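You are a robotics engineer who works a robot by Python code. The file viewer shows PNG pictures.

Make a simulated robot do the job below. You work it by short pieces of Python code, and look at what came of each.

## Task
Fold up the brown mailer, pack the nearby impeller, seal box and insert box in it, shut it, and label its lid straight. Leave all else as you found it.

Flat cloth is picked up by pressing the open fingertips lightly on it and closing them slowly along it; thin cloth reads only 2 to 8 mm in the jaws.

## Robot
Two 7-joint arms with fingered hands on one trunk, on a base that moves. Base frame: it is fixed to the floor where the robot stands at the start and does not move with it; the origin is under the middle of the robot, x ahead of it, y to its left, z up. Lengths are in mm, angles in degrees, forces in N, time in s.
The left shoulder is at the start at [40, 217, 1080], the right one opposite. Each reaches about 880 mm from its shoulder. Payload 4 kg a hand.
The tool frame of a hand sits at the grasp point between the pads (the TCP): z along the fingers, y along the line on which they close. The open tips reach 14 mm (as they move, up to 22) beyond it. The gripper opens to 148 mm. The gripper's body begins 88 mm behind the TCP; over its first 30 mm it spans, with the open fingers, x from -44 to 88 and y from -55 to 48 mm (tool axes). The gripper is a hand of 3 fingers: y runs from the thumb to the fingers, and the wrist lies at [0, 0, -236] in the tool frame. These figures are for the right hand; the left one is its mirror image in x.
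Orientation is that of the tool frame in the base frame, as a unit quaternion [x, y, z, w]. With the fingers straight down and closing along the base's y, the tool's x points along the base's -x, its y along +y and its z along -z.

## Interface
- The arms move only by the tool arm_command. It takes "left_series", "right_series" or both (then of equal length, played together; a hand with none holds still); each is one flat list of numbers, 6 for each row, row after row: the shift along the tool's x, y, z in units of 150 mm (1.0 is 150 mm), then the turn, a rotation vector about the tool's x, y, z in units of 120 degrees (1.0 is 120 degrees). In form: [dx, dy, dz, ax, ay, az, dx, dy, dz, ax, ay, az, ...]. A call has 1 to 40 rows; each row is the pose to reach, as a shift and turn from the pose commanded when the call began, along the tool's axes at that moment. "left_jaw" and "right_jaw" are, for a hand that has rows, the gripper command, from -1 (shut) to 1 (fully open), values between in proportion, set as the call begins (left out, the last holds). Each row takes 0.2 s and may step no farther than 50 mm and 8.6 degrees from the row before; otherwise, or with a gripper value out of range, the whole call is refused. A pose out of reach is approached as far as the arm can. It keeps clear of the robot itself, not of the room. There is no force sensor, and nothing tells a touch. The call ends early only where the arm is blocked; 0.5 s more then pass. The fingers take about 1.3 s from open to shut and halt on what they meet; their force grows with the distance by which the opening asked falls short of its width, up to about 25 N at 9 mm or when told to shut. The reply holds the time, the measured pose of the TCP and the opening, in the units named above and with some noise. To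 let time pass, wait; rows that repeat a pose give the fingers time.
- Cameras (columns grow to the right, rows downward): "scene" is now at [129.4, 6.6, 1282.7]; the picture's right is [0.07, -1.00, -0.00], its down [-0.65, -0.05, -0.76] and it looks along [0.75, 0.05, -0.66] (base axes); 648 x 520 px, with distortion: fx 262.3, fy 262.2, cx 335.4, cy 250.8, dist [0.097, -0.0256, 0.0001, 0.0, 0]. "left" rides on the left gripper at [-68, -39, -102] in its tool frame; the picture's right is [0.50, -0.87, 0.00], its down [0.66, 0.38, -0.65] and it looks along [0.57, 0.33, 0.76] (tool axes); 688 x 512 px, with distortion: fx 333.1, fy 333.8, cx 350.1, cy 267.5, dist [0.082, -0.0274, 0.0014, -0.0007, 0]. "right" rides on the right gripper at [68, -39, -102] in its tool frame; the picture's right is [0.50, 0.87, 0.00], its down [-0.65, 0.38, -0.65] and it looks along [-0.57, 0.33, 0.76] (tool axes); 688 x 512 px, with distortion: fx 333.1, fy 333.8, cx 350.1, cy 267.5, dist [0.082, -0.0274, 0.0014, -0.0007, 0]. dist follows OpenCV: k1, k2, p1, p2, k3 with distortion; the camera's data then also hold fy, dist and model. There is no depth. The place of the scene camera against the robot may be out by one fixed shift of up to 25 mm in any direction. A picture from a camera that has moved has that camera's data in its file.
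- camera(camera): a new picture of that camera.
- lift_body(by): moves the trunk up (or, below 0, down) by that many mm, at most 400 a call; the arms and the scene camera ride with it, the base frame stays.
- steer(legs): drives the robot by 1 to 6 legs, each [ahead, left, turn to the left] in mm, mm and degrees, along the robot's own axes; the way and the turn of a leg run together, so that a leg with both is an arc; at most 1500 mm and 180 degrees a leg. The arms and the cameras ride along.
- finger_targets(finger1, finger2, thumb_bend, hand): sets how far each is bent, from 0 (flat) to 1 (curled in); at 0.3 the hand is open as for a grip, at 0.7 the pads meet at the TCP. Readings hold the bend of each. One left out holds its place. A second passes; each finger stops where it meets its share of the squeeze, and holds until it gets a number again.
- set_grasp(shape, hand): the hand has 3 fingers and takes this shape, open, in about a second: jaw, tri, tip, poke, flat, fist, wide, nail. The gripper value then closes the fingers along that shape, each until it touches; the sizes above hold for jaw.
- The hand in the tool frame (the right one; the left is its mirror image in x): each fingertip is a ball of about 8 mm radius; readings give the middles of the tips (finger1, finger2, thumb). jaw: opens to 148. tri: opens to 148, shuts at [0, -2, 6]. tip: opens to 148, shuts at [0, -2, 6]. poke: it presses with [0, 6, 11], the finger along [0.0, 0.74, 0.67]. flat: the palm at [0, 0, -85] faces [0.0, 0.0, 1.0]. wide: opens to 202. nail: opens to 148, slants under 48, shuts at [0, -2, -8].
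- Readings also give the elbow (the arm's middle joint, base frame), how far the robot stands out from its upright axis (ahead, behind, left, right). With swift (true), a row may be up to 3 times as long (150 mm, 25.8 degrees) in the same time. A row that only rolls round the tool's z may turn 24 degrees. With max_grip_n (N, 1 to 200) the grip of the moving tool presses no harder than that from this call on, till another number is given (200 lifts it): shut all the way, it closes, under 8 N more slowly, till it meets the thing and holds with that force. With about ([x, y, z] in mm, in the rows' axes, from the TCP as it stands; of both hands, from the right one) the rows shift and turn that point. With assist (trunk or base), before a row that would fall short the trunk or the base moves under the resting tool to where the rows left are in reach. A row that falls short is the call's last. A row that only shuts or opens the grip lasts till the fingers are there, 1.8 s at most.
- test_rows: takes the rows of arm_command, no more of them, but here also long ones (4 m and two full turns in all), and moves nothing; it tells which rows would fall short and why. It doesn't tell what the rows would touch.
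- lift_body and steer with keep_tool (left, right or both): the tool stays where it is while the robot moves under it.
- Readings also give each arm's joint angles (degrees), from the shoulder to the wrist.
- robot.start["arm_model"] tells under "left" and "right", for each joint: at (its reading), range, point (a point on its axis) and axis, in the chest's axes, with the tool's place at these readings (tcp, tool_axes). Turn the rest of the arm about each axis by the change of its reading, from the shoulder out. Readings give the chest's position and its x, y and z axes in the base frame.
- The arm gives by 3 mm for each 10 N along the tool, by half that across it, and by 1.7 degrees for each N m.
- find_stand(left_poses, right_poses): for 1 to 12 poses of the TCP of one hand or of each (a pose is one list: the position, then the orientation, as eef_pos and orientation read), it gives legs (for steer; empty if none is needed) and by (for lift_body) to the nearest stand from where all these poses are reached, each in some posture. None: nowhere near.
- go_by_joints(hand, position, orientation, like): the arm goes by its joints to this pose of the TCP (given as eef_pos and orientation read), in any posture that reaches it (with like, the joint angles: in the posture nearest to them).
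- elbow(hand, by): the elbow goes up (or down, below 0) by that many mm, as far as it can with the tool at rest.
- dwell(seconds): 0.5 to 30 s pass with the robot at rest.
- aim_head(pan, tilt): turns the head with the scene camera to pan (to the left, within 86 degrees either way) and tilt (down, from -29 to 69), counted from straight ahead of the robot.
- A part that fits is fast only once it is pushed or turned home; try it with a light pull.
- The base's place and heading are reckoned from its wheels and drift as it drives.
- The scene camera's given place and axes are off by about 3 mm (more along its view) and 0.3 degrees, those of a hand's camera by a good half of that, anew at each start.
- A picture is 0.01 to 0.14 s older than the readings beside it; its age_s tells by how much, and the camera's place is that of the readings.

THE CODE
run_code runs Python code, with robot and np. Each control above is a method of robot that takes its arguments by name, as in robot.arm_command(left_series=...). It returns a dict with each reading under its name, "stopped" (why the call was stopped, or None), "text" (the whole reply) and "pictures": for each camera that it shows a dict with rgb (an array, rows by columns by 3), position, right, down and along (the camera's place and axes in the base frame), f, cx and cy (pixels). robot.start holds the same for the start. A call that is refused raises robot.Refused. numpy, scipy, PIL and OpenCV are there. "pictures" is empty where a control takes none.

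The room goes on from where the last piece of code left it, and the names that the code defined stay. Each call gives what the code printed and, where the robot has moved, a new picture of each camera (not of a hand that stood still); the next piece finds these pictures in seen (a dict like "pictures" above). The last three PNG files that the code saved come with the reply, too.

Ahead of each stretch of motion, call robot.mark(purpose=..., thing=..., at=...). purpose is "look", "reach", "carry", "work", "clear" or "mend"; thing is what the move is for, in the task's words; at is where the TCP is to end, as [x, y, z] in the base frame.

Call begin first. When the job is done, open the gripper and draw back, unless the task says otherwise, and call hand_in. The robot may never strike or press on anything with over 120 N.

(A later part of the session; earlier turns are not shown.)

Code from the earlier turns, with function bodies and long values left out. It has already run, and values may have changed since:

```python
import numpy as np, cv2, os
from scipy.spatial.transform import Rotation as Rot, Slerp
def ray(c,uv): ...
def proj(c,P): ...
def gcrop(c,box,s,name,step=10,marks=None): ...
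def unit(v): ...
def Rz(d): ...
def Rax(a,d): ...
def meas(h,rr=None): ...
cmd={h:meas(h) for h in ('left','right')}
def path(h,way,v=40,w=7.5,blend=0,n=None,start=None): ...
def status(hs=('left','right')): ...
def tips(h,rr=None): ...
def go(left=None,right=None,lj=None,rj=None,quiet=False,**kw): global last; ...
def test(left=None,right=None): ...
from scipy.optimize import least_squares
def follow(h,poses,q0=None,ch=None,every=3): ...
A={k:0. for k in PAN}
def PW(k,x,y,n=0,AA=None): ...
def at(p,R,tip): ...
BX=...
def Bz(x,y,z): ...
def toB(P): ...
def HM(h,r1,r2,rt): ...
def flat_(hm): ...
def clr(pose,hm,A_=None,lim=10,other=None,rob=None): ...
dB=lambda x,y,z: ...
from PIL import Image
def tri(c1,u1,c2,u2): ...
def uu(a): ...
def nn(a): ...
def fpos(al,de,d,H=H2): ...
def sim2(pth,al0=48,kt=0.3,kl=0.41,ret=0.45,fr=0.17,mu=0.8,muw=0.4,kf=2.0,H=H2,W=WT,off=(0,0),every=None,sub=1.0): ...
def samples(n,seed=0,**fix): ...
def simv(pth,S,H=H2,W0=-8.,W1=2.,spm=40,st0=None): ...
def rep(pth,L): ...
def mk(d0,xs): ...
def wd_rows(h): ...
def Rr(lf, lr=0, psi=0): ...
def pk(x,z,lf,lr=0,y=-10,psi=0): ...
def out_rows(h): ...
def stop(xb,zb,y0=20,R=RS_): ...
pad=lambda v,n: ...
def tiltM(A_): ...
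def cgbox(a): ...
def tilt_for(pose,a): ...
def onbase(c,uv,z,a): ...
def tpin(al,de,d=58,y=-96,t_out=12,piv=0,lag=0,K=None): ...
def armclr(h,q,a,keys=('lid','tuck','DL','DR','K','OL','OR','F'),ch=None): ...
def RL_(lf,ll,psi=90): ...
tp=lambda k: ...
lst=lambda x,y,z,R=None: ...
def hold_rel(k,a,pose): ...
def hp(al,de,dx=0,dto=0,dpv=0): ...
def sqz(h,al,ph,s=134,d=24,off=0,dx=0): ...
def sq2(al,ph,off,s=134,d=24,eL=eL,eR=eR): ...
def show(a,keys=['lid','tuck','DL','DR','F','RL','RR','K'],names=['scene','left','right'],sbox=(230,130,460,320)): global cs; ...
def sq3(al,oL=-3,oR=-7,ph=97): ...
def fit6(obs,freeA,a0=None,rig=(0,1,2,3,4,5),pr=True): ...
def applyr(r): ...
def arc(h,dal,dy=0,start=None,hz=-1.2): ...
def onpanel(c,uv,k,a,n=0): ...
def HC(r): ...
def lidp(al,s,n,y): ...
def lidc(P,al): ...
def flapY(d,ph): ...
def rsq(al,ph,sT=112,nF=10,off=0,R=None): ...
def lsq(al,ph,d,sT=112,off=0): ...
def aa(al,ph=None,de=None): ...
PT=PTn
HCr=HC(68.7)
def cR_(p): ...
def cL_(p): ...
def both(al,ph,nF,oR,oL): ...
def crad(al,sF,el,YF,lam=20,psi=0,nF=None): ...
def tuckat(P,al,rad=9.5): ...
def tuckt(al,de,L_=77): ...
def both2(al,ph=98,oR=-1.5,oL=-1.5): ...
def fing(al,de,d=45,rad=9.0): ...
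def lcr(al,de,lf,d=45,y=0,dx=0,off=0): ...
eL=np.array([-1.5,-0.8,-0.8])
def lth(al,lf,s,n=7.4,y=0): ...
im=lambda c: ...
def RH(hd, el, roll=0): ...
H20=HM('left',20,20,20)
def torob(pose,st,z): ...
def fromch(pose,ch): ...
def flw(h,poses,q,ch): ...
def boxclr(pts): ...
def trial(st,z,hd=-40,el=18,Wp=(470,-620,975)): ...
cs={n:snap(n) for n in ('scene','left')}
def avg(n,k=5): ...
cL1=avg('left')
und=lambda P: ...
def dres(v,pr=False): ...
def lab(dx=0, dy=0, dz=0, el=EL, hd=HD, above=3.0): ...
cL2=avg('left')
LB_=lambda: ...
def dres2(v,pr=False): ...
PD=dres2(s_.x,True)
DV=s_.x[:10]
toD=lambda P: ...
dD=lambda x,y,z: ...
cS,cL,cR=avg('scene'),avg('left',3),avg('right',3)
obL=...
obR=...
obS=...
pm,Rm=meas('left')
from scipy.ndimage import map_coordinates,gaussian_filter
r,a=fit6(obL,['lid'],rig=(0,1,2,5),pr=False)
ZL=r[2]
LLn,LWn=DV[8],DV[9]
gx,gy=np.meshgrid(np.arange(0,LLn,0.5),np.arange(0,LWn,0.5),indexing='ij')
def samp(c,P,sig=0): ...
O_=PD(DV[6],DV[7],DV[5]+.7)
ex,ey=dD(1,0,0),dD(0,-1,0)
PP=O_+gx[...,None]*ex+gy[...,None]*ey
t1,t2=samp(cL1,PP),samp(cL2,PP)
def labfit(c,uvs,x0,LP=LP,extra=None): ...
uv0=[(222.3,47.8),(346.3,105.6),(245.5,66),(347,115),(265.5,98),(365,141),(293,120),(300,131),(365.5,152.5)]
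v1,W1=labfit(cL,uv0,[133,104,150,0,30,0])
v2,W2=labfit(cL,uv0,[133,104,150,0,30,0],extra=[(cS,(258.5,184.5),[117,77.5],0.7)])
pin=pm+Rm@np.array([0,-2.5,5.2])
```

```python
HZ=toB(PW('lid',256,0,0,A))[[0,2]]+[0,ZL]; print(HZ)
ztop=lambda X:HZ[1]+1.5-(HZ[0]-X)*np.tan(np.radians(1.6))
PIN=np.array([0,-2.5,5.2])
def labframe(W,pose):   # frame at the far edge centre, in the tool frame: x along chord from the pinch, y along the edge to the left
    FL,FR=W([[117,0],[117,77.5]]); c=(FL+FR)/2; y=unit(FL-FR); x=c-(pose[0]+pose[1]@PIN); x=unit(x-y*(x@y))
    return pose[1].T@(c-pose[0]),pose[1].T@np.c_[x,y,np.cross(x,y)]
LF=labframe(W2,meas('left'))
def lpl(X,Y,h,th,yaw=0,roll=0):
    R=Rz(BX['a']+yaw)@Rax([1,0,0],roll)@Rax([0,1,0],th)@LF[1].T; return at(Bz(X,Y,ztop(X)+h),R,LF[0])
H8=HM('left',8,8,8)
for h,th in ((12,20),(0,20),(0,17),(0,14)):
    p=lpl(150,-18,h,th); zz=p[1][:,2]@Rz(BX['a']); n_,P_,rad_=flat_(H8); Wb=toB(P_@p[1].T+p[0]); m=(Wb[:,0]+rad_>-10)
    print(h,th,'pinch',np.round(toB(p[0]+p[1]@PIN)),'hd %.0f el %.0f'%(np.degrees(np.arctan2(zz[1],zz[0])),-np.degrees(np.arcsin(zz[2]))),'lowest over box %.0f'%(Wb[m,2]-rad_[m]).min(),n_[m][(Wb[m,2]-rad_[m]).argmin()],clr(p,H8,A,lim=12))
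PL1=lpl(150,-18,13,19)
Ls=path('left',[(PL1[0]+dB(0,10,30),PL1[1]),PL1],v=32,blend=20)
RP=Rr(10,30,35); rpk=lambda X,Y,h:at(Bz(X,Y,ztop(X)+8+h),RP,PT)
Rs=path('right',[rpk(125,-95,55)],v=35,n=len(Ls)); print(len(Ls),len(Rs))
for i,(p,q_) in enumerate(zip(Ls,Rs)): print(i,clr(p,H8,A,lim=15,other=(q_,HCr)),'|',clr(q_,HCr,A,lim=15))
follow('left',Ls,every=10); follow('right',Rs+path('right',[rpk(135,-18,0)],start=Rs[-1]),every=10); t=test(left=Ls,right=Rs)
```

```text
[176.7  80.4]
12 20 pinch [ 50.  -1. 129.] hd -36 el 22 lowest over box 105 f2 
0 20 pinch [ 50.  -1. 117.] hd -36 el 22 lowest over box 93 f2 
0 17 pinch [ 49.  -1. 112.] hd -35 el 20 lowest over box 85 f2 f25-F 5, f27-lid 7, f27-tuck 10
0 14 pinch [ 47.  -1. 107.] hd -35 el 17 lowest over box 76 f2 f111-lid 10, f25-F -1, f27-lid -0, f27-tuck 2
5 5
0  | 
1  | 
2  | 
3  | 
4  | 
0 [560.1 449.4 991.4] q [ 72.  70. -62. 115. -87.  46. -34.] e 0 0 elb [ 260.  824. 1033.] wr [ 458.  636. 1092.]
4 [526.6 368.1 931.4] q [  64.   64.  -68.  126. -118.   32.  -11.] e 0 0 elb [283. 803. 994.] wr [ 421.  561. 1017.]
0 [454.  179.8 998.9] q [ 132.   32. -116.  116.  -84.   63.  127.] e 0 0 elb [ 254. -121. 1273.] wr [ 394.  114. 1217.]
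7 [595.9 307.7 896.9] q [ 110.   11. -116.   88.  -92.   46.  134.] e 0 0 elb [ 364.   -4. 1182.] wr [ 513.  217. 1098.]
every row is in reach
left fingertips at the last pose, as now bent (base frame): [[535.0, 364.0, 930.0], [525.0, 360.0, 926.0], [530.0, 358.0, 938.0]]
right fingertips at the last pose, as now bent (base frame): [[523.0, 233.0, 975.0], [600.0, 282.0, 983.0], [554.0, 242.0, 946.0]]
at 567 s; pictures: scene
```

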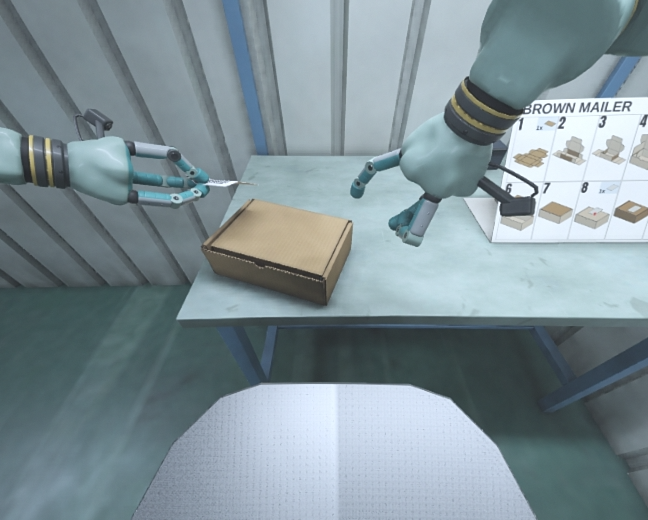

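```python
robot.mark(purpose='carry',thing='label',at=[float(x) for x in PL1[0]])
go(left=Ls,right=Rs)
cS,cL,cR=avg('scene'),avg('left',3),avg('right',3)
TG=lambda:[(np.array([Bz(x,y,ztop(x)) for x,y in ((150,20.75),(150,-18),(150,-56.75),(91,-56.75),(33,-56.75),(33,20.75),(91,20.75),(150,20.75))]),(255,0,0))]
gcrop(cS,(190,160,390,310),5,'s.png',step=10,marks=TG())
gcrop(cR,(100,0,600,400),2,'r.png',step=20,marks=TG())
gcrop(cL,(170,10,450,290),3.6,'l.png',step=10,marks=TG()); None
```

```text
left pos [529.3 365.8 932.1] err [ 2.7 -2.3  0.7] rot err 0.4 w 1.5 q [  62.    63.6  -65.   127.  -119.3   32.9  -10.2] elb [282.  801.2 993.9]
    tips [[536.1, 364.4, 929.4], [526.4, 360.6, 926.4], [531.4, 358.2, 937.5]] bend [0.71, 0.71, 0.69]
right pos [551.5 240.6 953.7] err [-2.2 -2.   2.1] rot err 0.2 w 28.3 q [ 118.8   23.8 -114.6  102.7  -91.    50.8  133.8] elb [ 319.5  -79.7 1221.7]
    tips [[522.6, 234.0, 977.2], [600.2, 283.7, 985.4], [553.6, 243.3, 948.7]] bend [0.78, 0.36, 0.91]
clock 569.4 stopped None chest [16.3, 296.6, 1066.5]
at 569 s; pictures: scene, right, left, s.png, r.png, l.png
```

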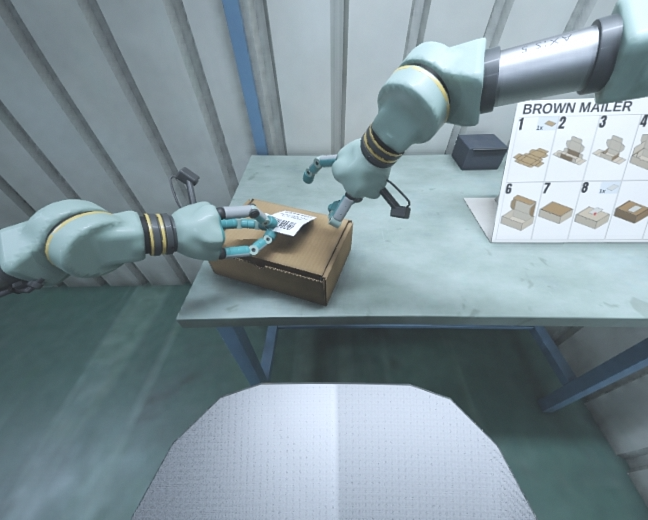

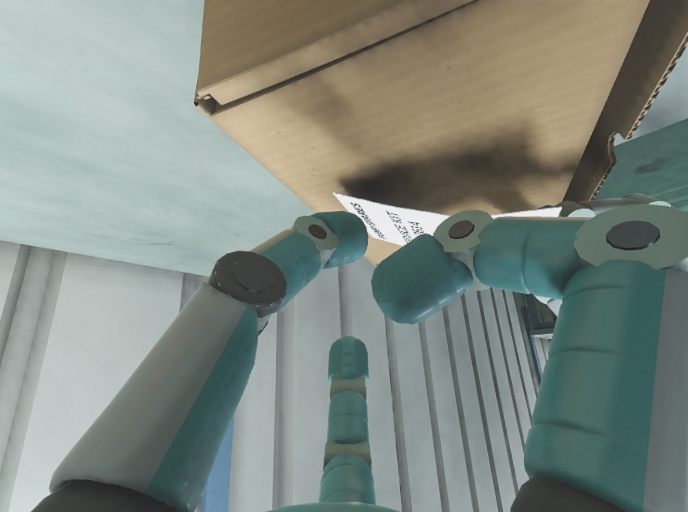

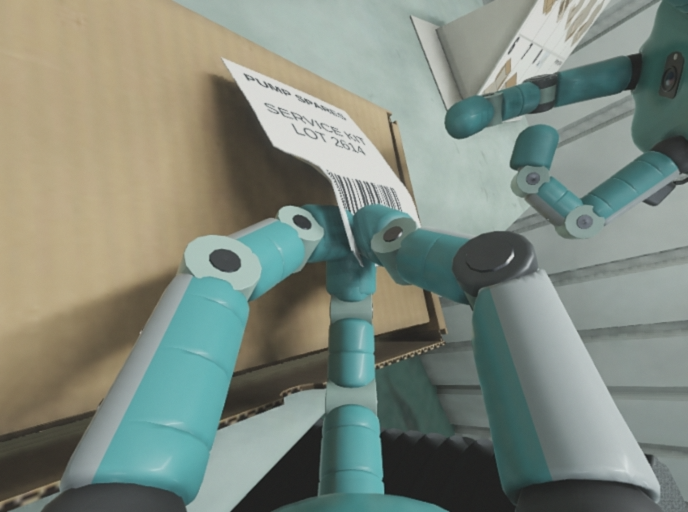

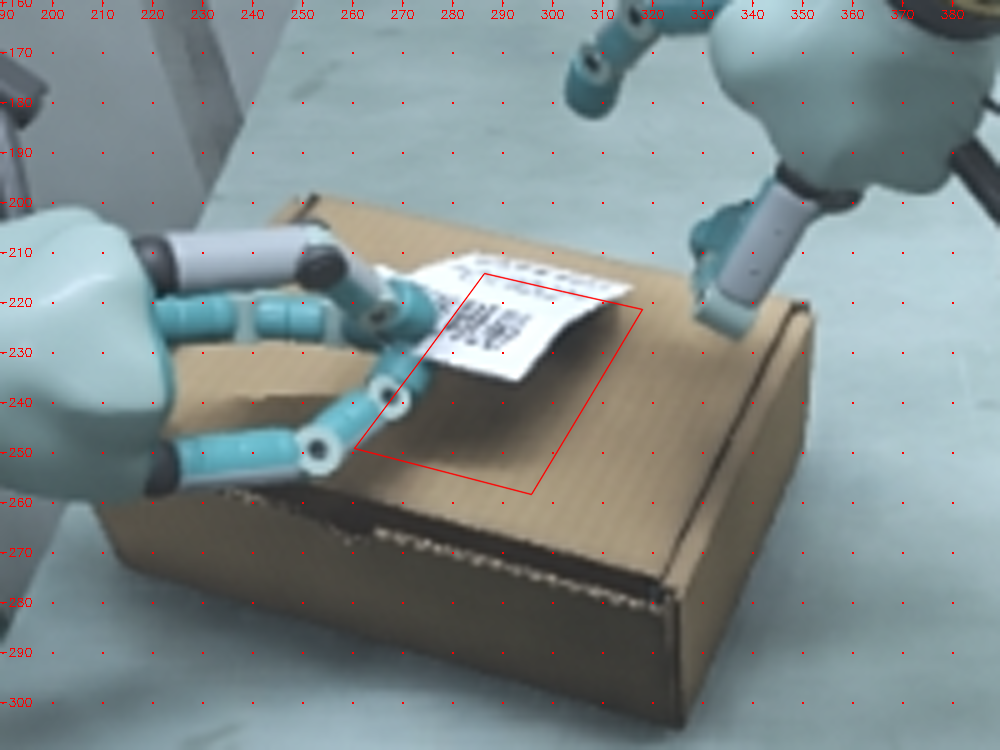

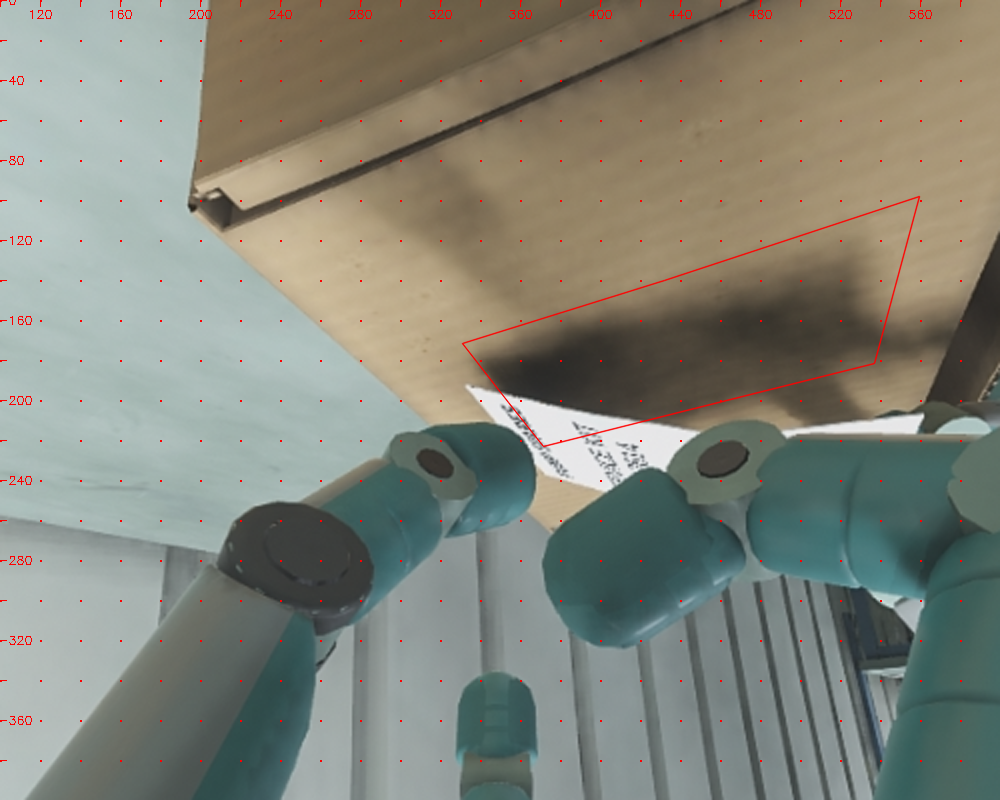

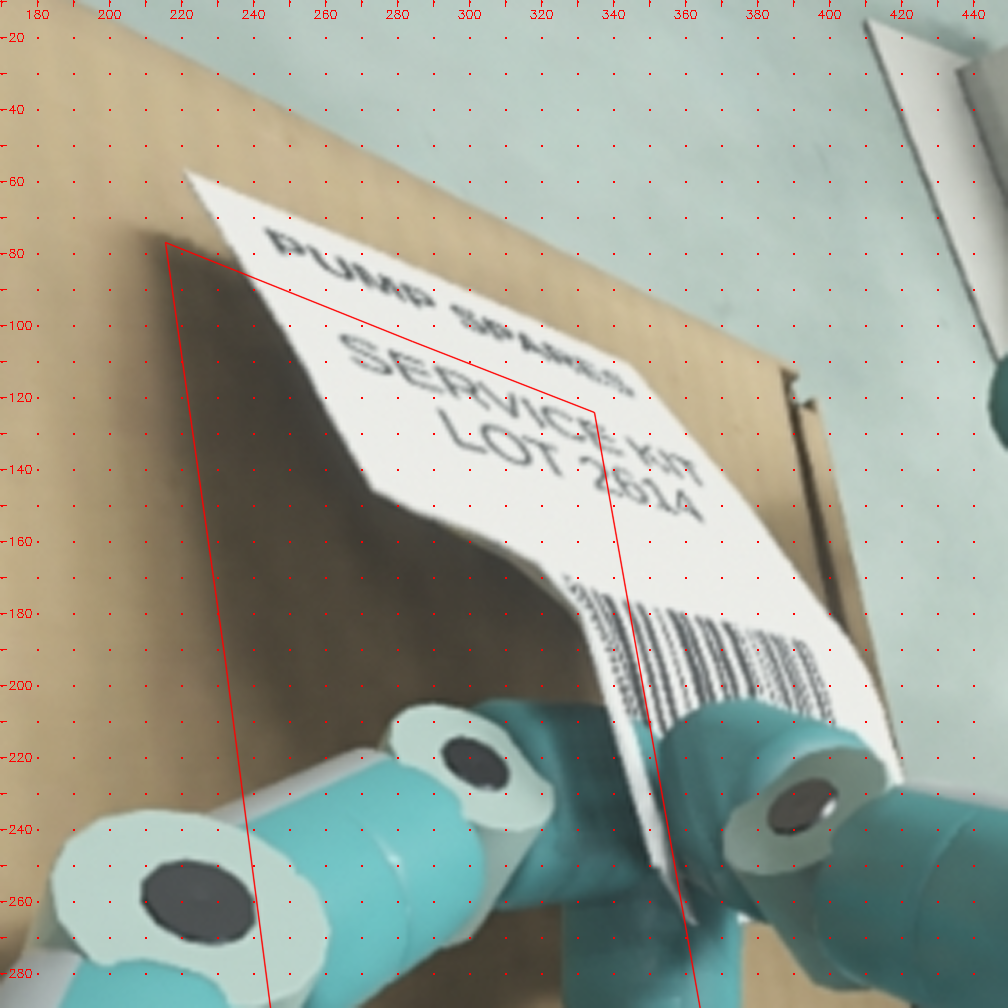

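```python
def regcam(c,obs,lines=()):   # shift the camera so that the lid model fits
    def mk(v): d=dict(c); d['position']=c['position']+v; return d
    def res(v):
        d=mk(v); o=[(proj(d,[P])[0]-uv) for uv,P in obs]; o=list(np.ravel(o))
        for uv,P,Q in lines:
            oo,dd=ray(d,uv); n=np.cross(dd,Q-P); o.append((P-oo)@n/np.linalg.norm(n)*1.5)
        return np.r_[o,v*0.15]
    s=least_squares(res,np.zeros(3)); print('cam shift',np.round(s.x@Rz(BX['a']),1),np.round(s.fun[:-3],1)); return mk(s.x)
LD=lambda x,y:PW('lid',x,y,-1.5)+[0,0,ZL]
cLr=regcam(cL,[((387,112),LD(256,-118.32)),((430,322),LD(420.5,-118.32))],[((203,17),LD(256,118),LD(256,-118)),((300,66.5),LD(256,118),LD(256,-118)),((2,435),LD(420.5,118),LD(420.5,-118))])
cRr=regcam(cR,[((210,114.5),LD(256,-118.32))],[((313,210),LD(256,118),LD(256,-118)),((563,201),LD(420.5,118),LD(420.5,-118)),((648,2),LD(420.5,118),LD(420.5,-118))])
cSr=regcam(cS,[((253.5,198.3),LD(256,118.32)),((347.5,219.5),LD(256,-118.32)),((322.5,275.3),LD(420.5,-118.32))])
print('FR',tri(cLr,(344.5,110.3),cRr,(332,191.5)),tri(cLr,(344.5,110.3),cSr,(316,216.7)),'FL',tri(cLr,(220.5,56.5),cSr,(283.5,209.7)),'NR',tri(cRr,(561,206.5),cSr,(293.5,235.5)))
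uv1=[(220.5,56.5),(344.5,110.3),(243.5,73.5),(345.3,119),(264,103),(364.5,144.5),(291.5,123.5),(298.5,134.5),(365,154.5)]
v3,W3=labfit(cLr,uv1,[150,-18,95,0,24,0],extra=[(cRr,(332,191.5),[117,77.5],1),(cSr,(316,216.7),[117,77.5],1),(cSr,(283.5,209.7),[117,0],1)])
pm,Rm=meas('left'); print('pinch',toB(pm+Rm@PIN),'lid top',ztop(150))
```

```text
cam shift [ 0.4 -3.4 -3.5] [ 0.3 -0.7  0.2  0.3  0.3  0.7 -0.4]
cam shift [-1.1  3.4 -2.8] [-0.2  0.3  0.5 -1.1  1.1]
cam shift [ 3.8  1.7 -3.7] [ 0.7  0.7  0.6 -0.  -1.  -0.5]
FR (array([148.3, -54.6,  92.8]), np.float64(0.6)) (array([147.9, -53.6,  94. ]), np.float64(0.6)) FL (array([145.3,  22.9,  95.6]), np.float64(0.7)) NR (array([ 42.3, -54.5, 129.2]), np.float64(0.5))
far edge centre [149.3 -16.5  91.8] yaw -0.2 pitch 26.9 roll -0.7 rms 1.40 FL [149.2  22.3  91.4] FR [149.4 -55.2  92.3]
pinch [ 53.1  -1.5 129.5] lid top 81.19804946988666
at 569 s; pictures: none, as the robot has not moved
```

```python
p0=cmd['left']; fe=Bz(147.5,-16,94)
def rotab(p,c,R,d): return (c+R@(p[0]-c)+d,R@p[1])
Ls=[rotab(p0,fe,Rz(-0.5*f),dB(2*f,-2*f,-z)) for f,z in ((0.7,5),(1,9),(1,12),(1,14.5))]
print(clr((Ls[-1][0]+[2.7,-2.3,0.7+3.9],Ls[-1][1]),H8,A,lim=14))
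eR=np.array([-2.2,-2.0,2.1])
Rs=[cR_(p) for p in path('right',[rpk(136,-35,36),rpk(137,-18,22)],v=25,n=4,blend=10,start=meas('right'))]
for p,q_ in zip(Ls,Rs): print(clr(q_,HCr,A,lim=12,other=(p,H8)))
robot.mark(purpose='carry',thing='label',at=[float(x) for x in Ls[-1][0]])
go(left=Ls,right=Rs)
cS,cL,cR=avg('scene'),avg('left',3),avg('right',3)
gcrop(cS,(190,160,390,310),5,'s.png',step=10,marks=TG())
gcrop(cR,(100,0,688,400),1.8,'r.png',step=20,marks=TG())
gcrop(cL,(170,10,450,290),3.6,'l.png',step=10,marks=TG()); None
```

```text
f24-F 12, f26-lid 14




left pos [529.8 363.7 917.9] err [ 1.8 -2.4  1. ] rot err 0.4 w 1.5 q [  60.    62.8  -65.6  125.9 -119.9   30.9  -11.4] elb [280.9 797.1 984.5]
    tips [[536.6, 362.2, 915.2], [526.9, 358.5, 912.2], [531.8, 356.1, 923.3]] bend [0.71, 0.71, 0.69]
right pos [596.8 305.9 916.8] err [-3.1 -3.  -0. ] rot err 0.2 w 28.3 q [ 112.3   11.8 -114.5   88.7  -90.3   48.8  133. ] elb [ 359.9  -10.  1195.4]
    tips [[567.9, 299.3, 940.3], [645.5, 349.0, 948.5], [598.9, 308.6, 911.8]] bend [0.78, 0.36, 0.91]
clock 570.8 stopped None chest [16.6, 297.3, 1067.7]
at 571 s; pictures: scene, right, left, s.png, r.png, l.png
```

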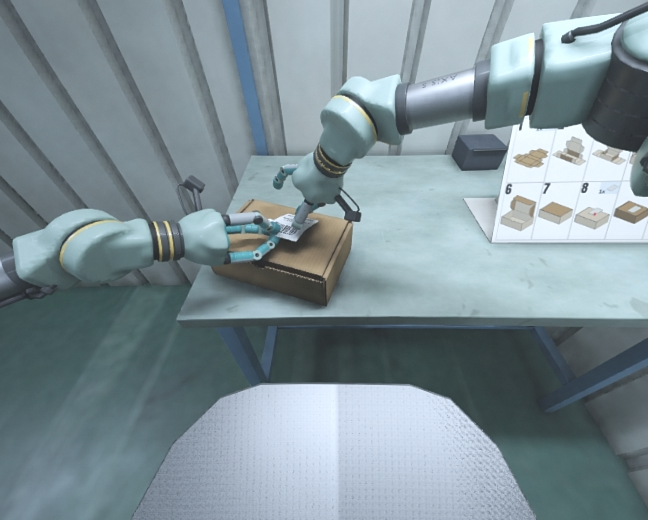

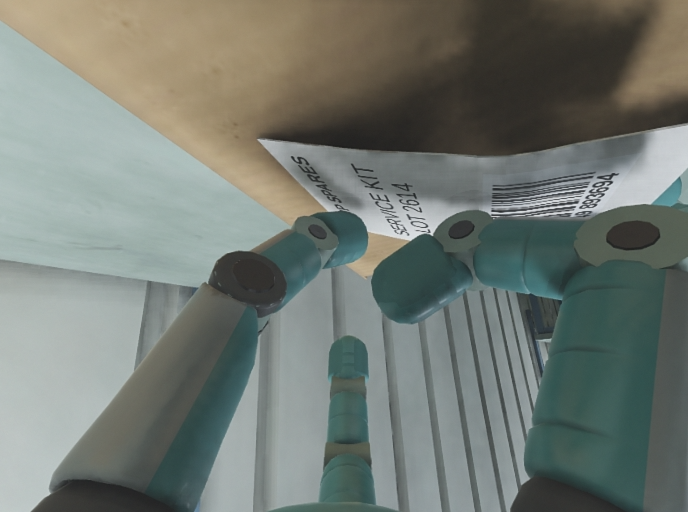

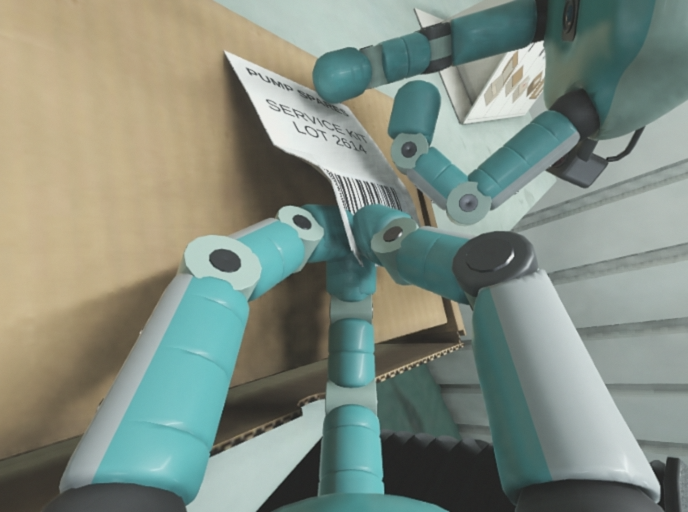

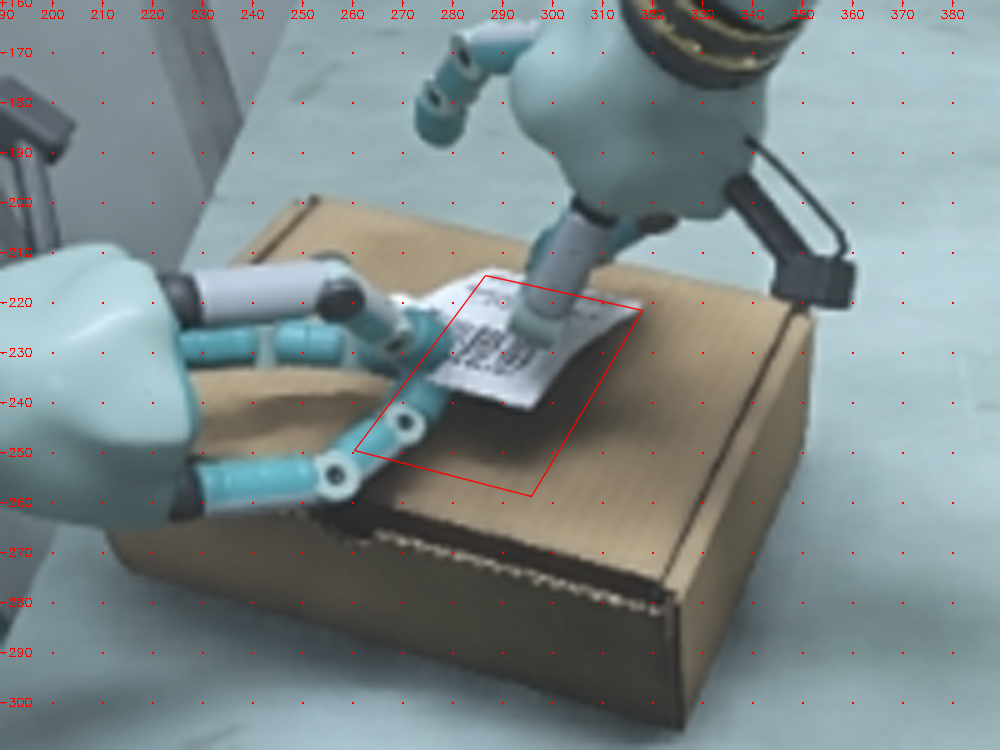

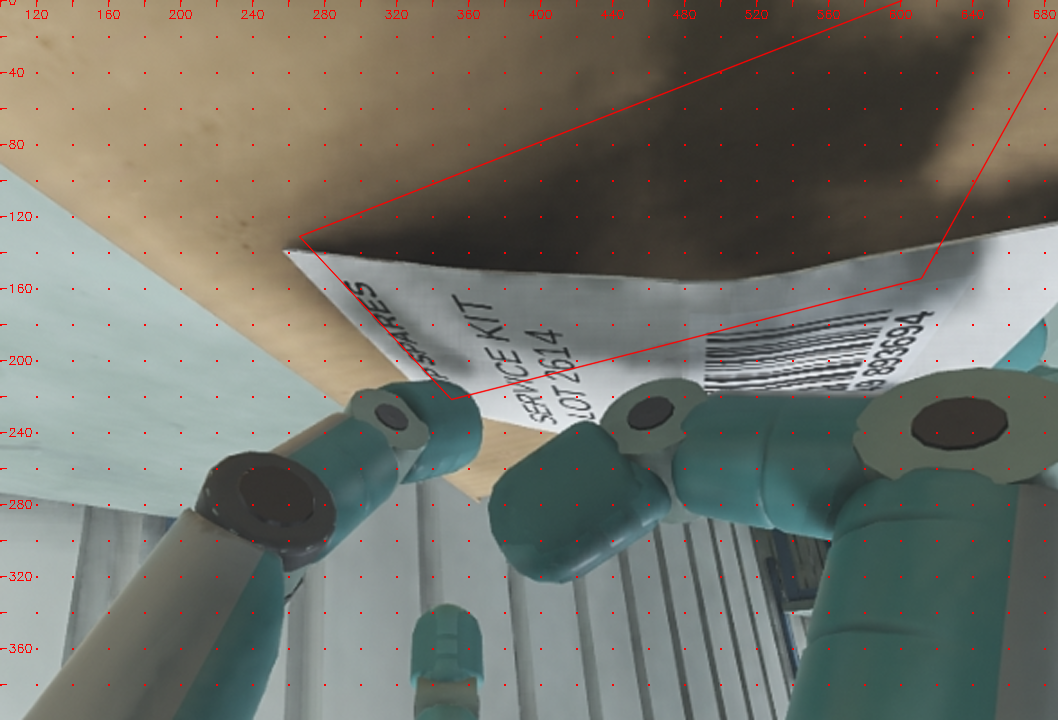

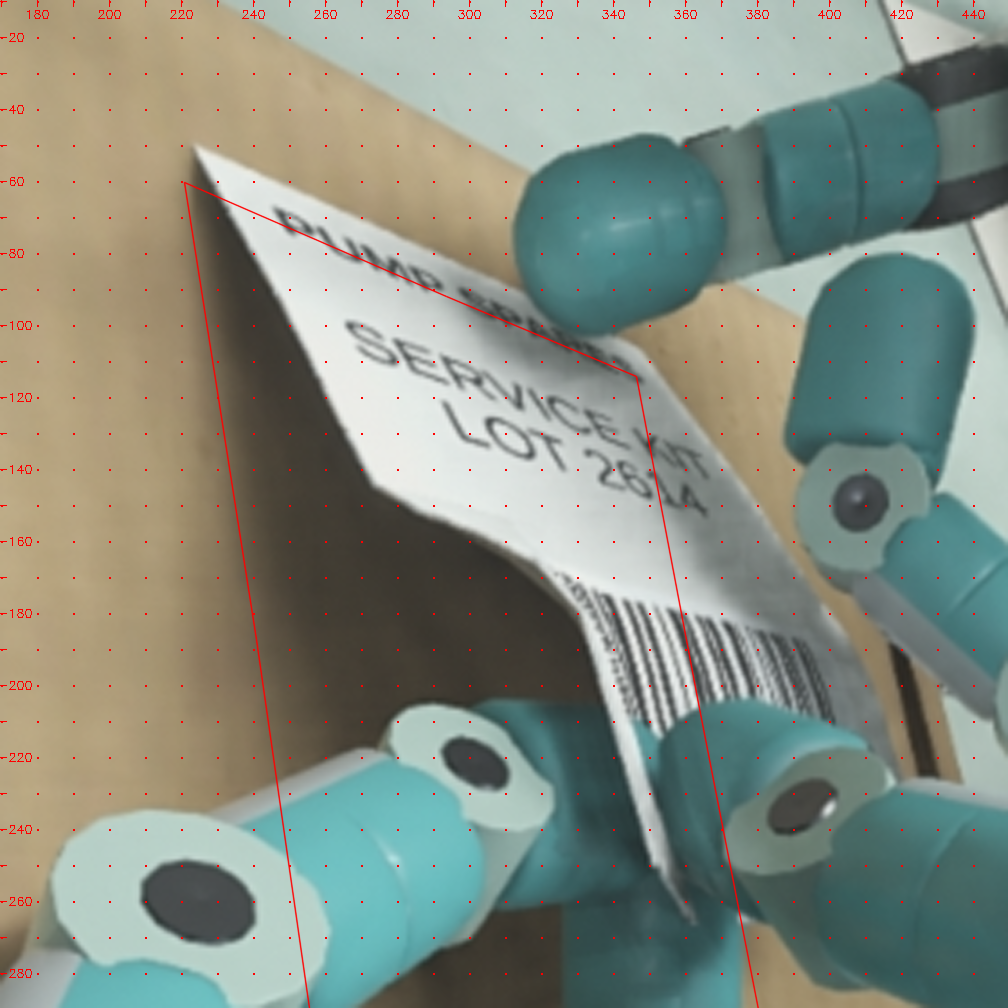

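```python
import inspect
status()
def shw(sbox=(250,150,430,300),s=5):
    global cs
    cs={n:avg(n,3) for n in ['scene','left','right']}
    gcrop(cs['scene'],sbox,s,'scene.png',step=0,marks=TG())
    for n in ['left','right']: gcrop(cs[n],(0,0,688,512),1.5,n+'.png',step=0,marks=TG())
shw()
for h in ['left','right']:
    print(h, np.round([toB(t) for t in tips(h)],1).tolist(), toB(meas(h)[0]))
print(eR,eL)
```

```text
left pos [529.8 363.7 917.9] err [ 1.8 -2.4  1. ] rot err 0.4 w 1.5 q [  60.    62.8  -65.6  125.9 -119.9   30.9  -11.4] elb [280.9 797.1 984.5]
    tips [[536.6, 362.2, 915.2], [526.9, 358.5, 912.2], [531.8, 356.1, 923.3]] bend [0.71, 0.71, 0.69]
right pos [596.8 305.9 916.8] err [-3.1 -3.  -0. ] rot err 0.2 w 28.3 q [ 112.3   11.8 -114.5   88.7  -90.3   48.8  133. ] elb [ 359.9  -10.  1195.4]
    tips [[567.9, 299.3, 940.3], [645.5, 349.0, 948.5], [598.9, 308.6, 911.8]] bend [0.78, 0.36, 0.91]
clock 570.8 stopped None chest [16.6, 297.3, 1067.7]
left [[56.9, 2.2, 112.2], [49.8, -5.3, 109.2], [55.2, -5.4, 120.3]] [ 50.2   0.6 114.9]
right [[112.3, -41.1, 137.3], [160.9, 37.2, 145.5], [136.3, -19.3, 108.8]] [135.6 -22.7 113.8]
[-2.2 -2.   2.1] [-1.5 -0.8 -0.8]
at 571 s; pictures: scene.png, left.png, right.png
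```

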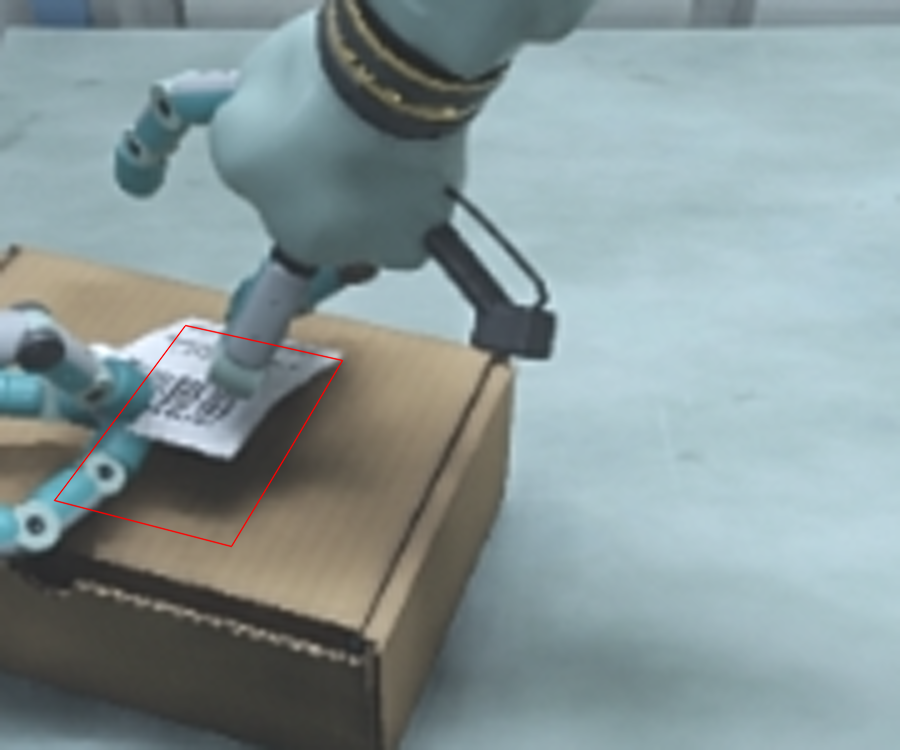

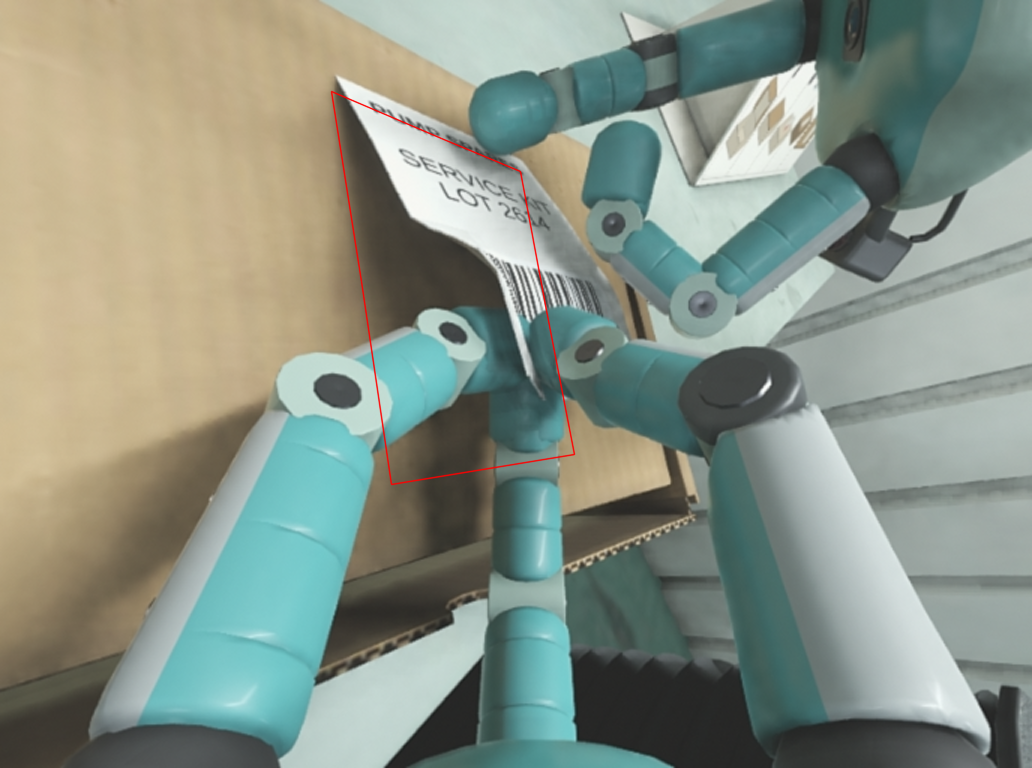

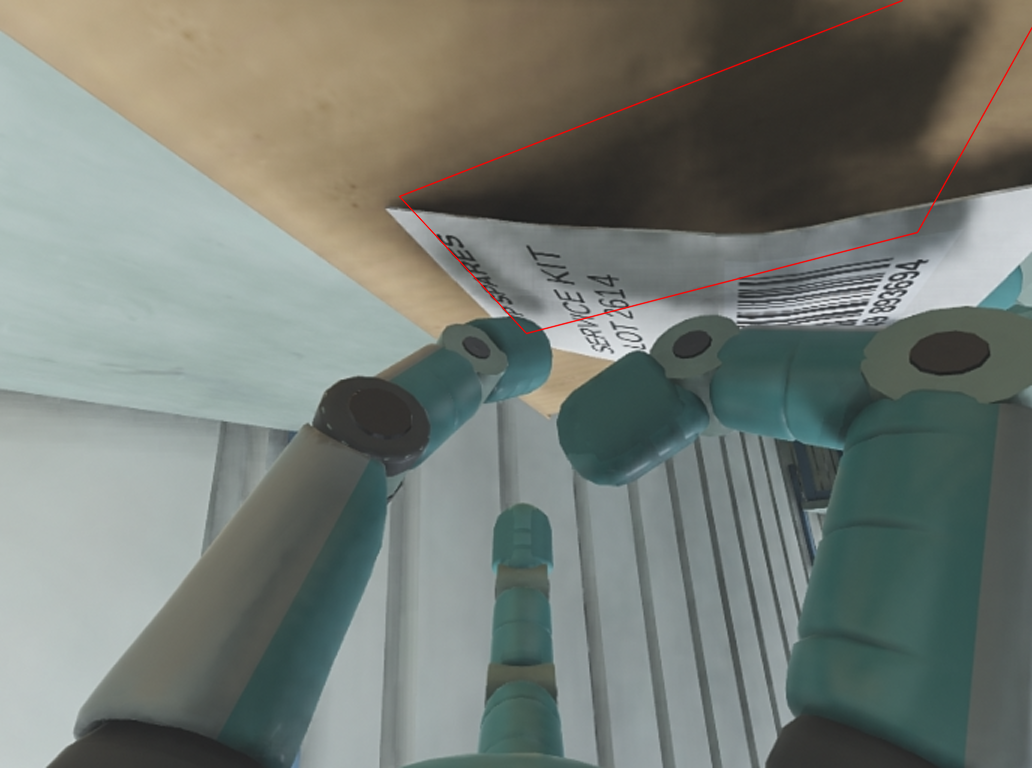

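```python
p=rpk(140,-18,-1)
n,P,rad=flat_(HCr); W=P@p[1].T+p[0]
for a,w,r in zip(n,W,rad):
    b=toB(w)
    if b[2]<150: print(a,np.round(b,1),r, 'bottom over lid %.1f'%(b[2]-r-ztop(b[0])))
print(clr(p,HCr,A,other=(meas('left'),H8)))
```

```text
thumb [149.4 -83.4 147. ] 9.0 bottom over lid 56.8
thumb [150.  -76.4 137.7] 9.0 bottom over lid 47.5
thumb [150.6 -69.5 128.5] 9.0 bottom over lid 38.2
thumb [151.2 -62.5 119.2] 9.0 bottom over lid 28.9
thumb [149.5 -55.5 114.1] 9.0 bottom over lid 24.0
thumb [147.8 -48.6 109.1] 9.0 bottom over lid 19.0
thumb [146.  -41.6 104.1] 9.0 bottom over lid 14.0
thumb [144.3 -34.7  99.1] 9.0 bottom over lid 9.0
thumb [143.  -30.4  96.3] 9.0 bottom over lid 6.3
thumb [141.8 -26.2  93.6] 9.0 bottom over lid 3.7
thumb [140.5 -21.9  90.9] 9.0 bottom over lid 1.0
thumb [139.2 -17.7  88.2] 8.0 bottom over lid -0.7
f1 [ 85.4 -63.2 149.5] 9.0 bottom over lid 61.1
f1 [ 79.9 -58.9 139.6] 9.0 bottom over lid 51.4
f1 [ 74.5 -54.5 129.7] 9.0 bottom over lid 41.6
f1 [ 69.  -50.1 119.8] 9.0 bottom over lid 31.8
f1 [ 76.3 -46.8 116.4] 9.0 bottom over lid 28.2
f1 [ 83.6 -43.4 113. ] 9.0 bottom over lid 24.6
f1 [ 90.9 -40.1 109.5] 9.0 bottom over lid 21.0
f1 [ 98.2 -36.8 106.1] 9.0 bottom over lid 17.4
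f1 [102.5 -37.4 108.9] 9.0 bottom over lid 20.0
f1 [106.9 -38.  111.6] 9.0 bottom over lid 22.6
f1 [111.2 -38.7 114.3] 9.0 bottom over lid 25.2
f1 [115.5 -39.3 117.1] 8.0 bottom over lid 28.8
f2 [161.1  27.5 145.7] 9.0 bottom over lid 55.2
f2 [161.6  29.5 140.2] 9.0 bottom over lid 49.7
f2 [162.1  31.5 134.7] 9.0 bottom over lid 44.1
f2 [162.6  33.5 129.1] 9.0 bottom over lid 38.6
f2 [163.1  35.5 123.6] 8.0 bottom over lid 34.0
cam [  95.6 -137.   140.7] 13.0 bottom over lid 48.0
cam [  91.5 -147.9  144.2] 16.0 bottom over lid 48.6
thumb12-lid -6
at 571 s; pictures: none, as the robot has not moved
```

```python
eR=meas('right')[0]-cmd['right'][0]; eL=meas('left')[0]-cmd['left'][0]
RP2=Rr(4,30,35); rp2=lambda X,Y,h:at(Bz(X,Y,ztop(X)+8+h),RP2,PT)
w=path('right',[cR_(rp2(141,-18,6))],v=10,w=4)+path('right',[cR_(rp2(141,-18,-2))],v=4,start=cR_(rp2(141,-18,6)))
print(len(w)); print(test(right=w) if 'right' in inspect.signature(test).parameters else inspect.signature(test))
```

```text
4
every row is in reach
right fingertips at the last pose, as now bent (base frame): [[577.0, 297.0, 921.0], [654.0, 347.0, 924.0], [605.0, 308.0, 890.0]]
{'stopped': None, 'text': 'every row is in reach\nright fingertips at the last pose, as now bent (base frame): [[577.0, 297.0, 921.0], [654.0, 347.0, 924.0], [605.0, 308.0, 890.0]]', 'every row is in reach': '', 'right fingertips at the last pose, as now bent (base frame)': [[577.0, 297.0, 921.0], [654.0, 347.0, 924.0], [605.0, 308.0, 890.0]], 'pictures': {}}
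at 571 s; pictures: scene
```

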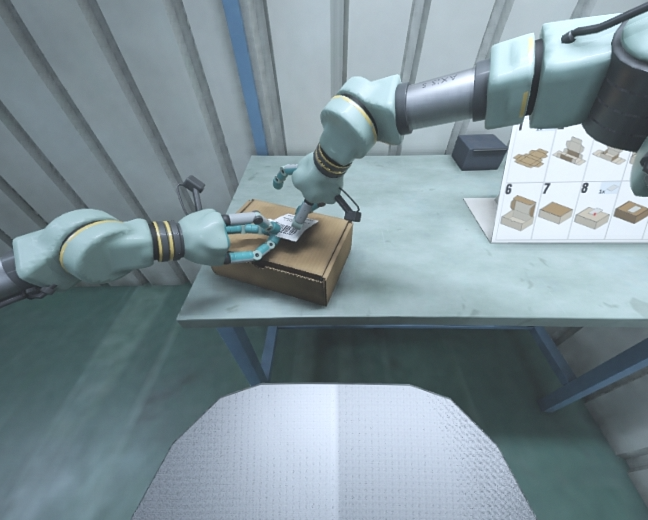

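```python
robot.mark(purpose='work',thing='label',at=[float(v) for v in w[-1][0]])
go(right=w)
shw()
print(np.round([toB(t) for t in tips('right')],1).tolist(), np.round([toB(t) for t in tips('left')],1).tolist())
```

```text
right pos [602.7 304.1 896.5] err [-2.2 -3.8  1.3] rot err 0.2 w 26.5 q [ 107.4   12.3 -112.1   83.1  -84.3   51.4  124.4] elb [ 368.   -10.4 1163.8]
    tips [[576.0, 296.3, 922.2], [654.2, 345.8, 925.7], [604.2, 308.7, 893.3]] bend [0.78, 0.36, 0.93]
clock 572.0 stopped None chest [16.6, 297.3, 1067.8]
[[120.9, -40.3, 119.2], [170.1, 38.0, 122.7], [141.0, -16.9, 90.3]] [[56.4, 2.7, 110.8], [50.0, -5.0, 108.7], [55.4, -5.1, 119.8]]
at 572 s; pictures: scene, right, scene.png, left.png, right.png
```

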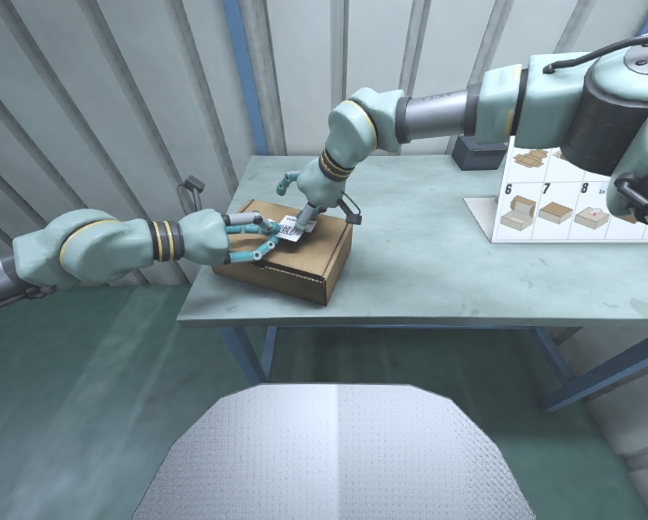

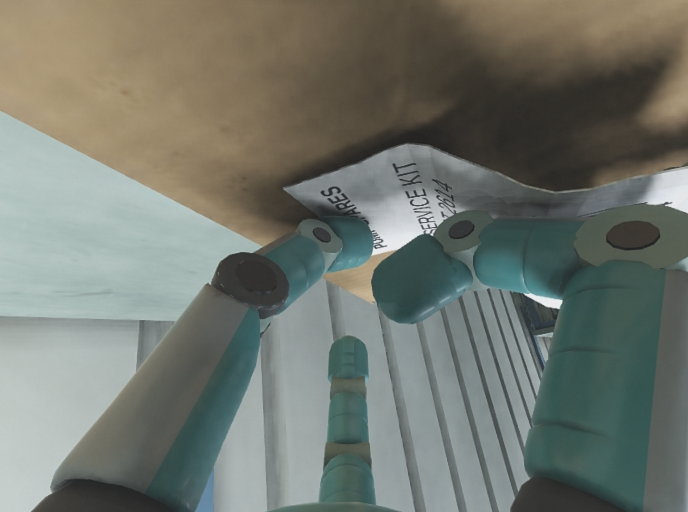

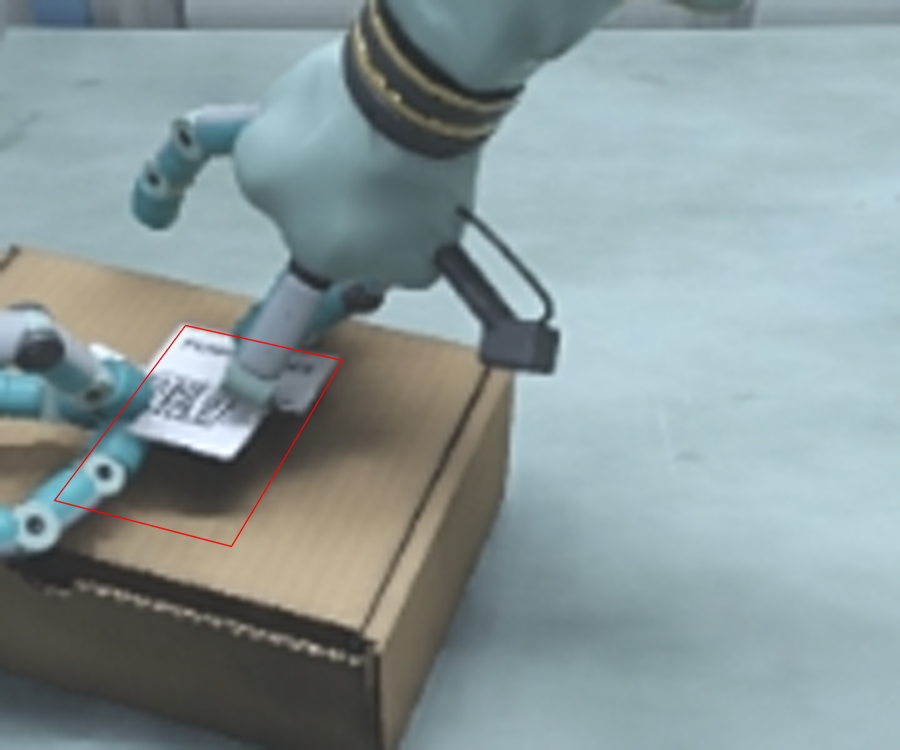

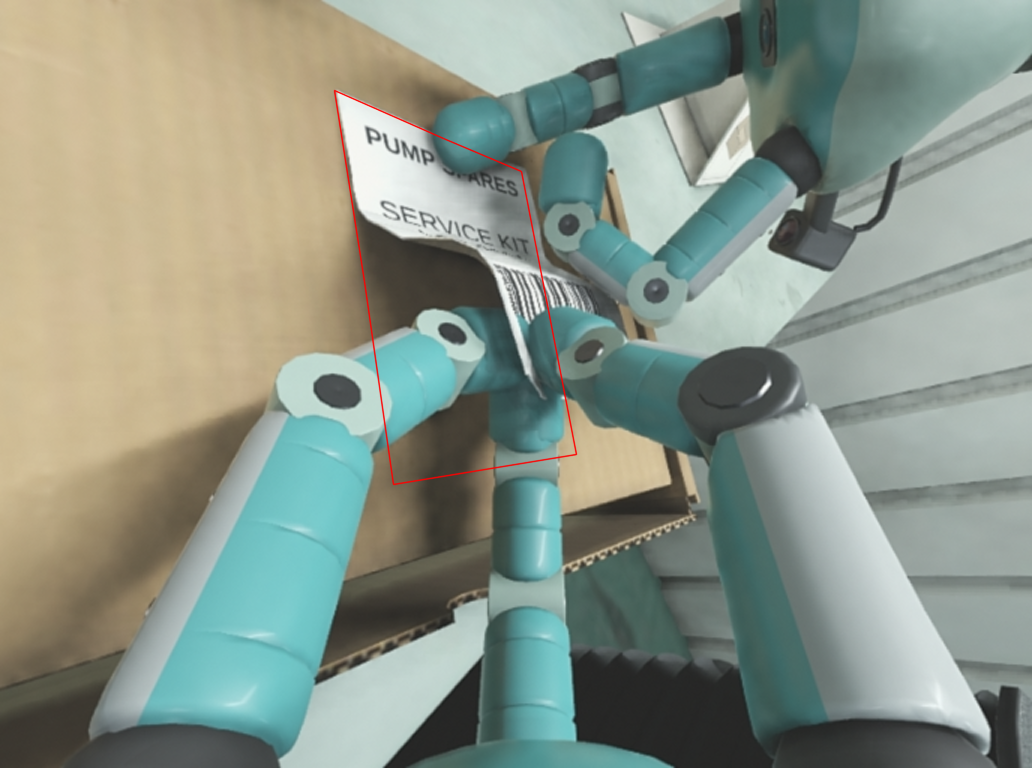

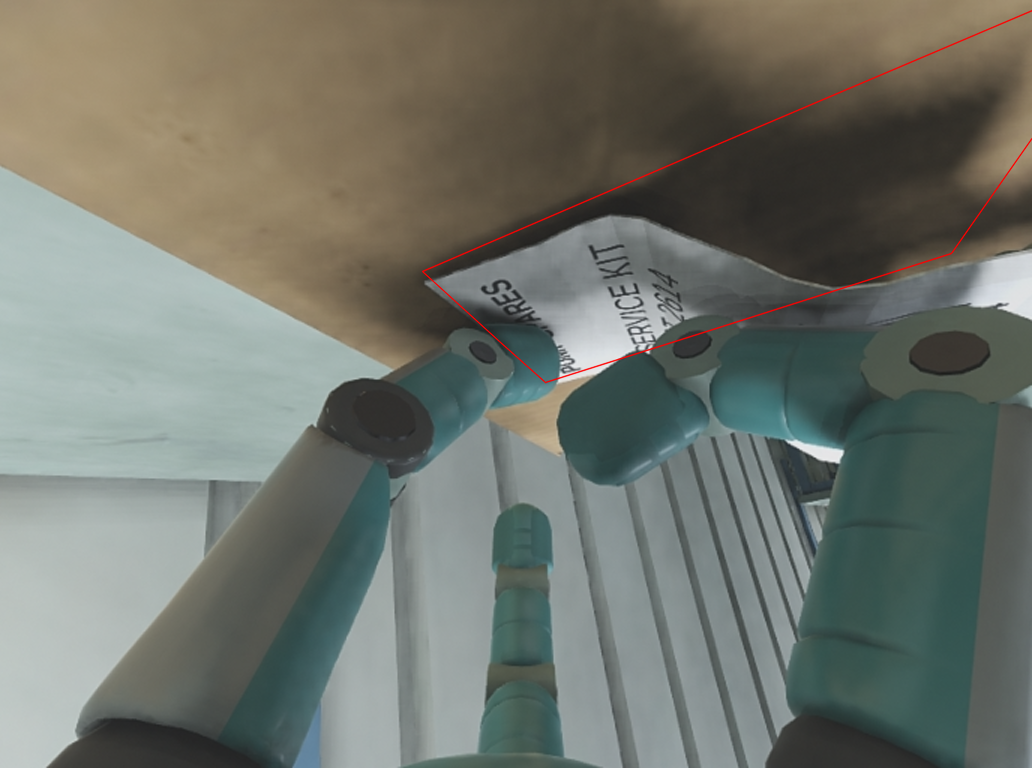

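```python
pL,RLm=cmd['left']
d=Rz(BX['a'])@np.array([-np.cos(np.radians(36)),np.sin(np.radians(36)),0])
W1=(pL+[0,0,3],RLm); W2=(pL+d*45+[0,0,5],RLm); W3=(pL+d*110+[0,0,25],RLm)
for p in (W1,W2,W3):
    pm=(p[0]+eL,p[1]); print(np.round(toB(pm[0]),1),clr(pm,H20,A,lim=15,other=(meas('right'),HCr)))
    n,P,rad=flat_(H20); Wd=P@pm[1].T+pm[0]; b=np.array([toB(x) for x in Wd]); i=np.argmin(b[:,2]-rad); print('  lowest',n[i],np.round(b[i],1),rad[i])
wl=[W1]*2+path('left',[W2,W3],v=14,blend=15,start=W1)
print(len(wl)); r=test(left=wl)
```

```text
[ 50.2   0.6 117.9] f25-F 11, f27-lid 9, f27-tuck 12
  lowest f2 [-16.6   1.7  99.6] 9.0
[ 13.8  27.1 119.9] f210-F 12, f212-lid 14
  lowest f2 [-53.   28.2 101.6] 9.0
[-38.8  65.3 139.9] 
  lowest f2 [-105.6   66.4  121.6] 9.0
11
every row is in reach
left fingertips at the last pose, as now bent (base frame): [[484.0, 459.0, 939.0], [474.0, 455.0, 937.0], [479.0, 452.0, 948.0]]
at 572 s; pictures: scene
```

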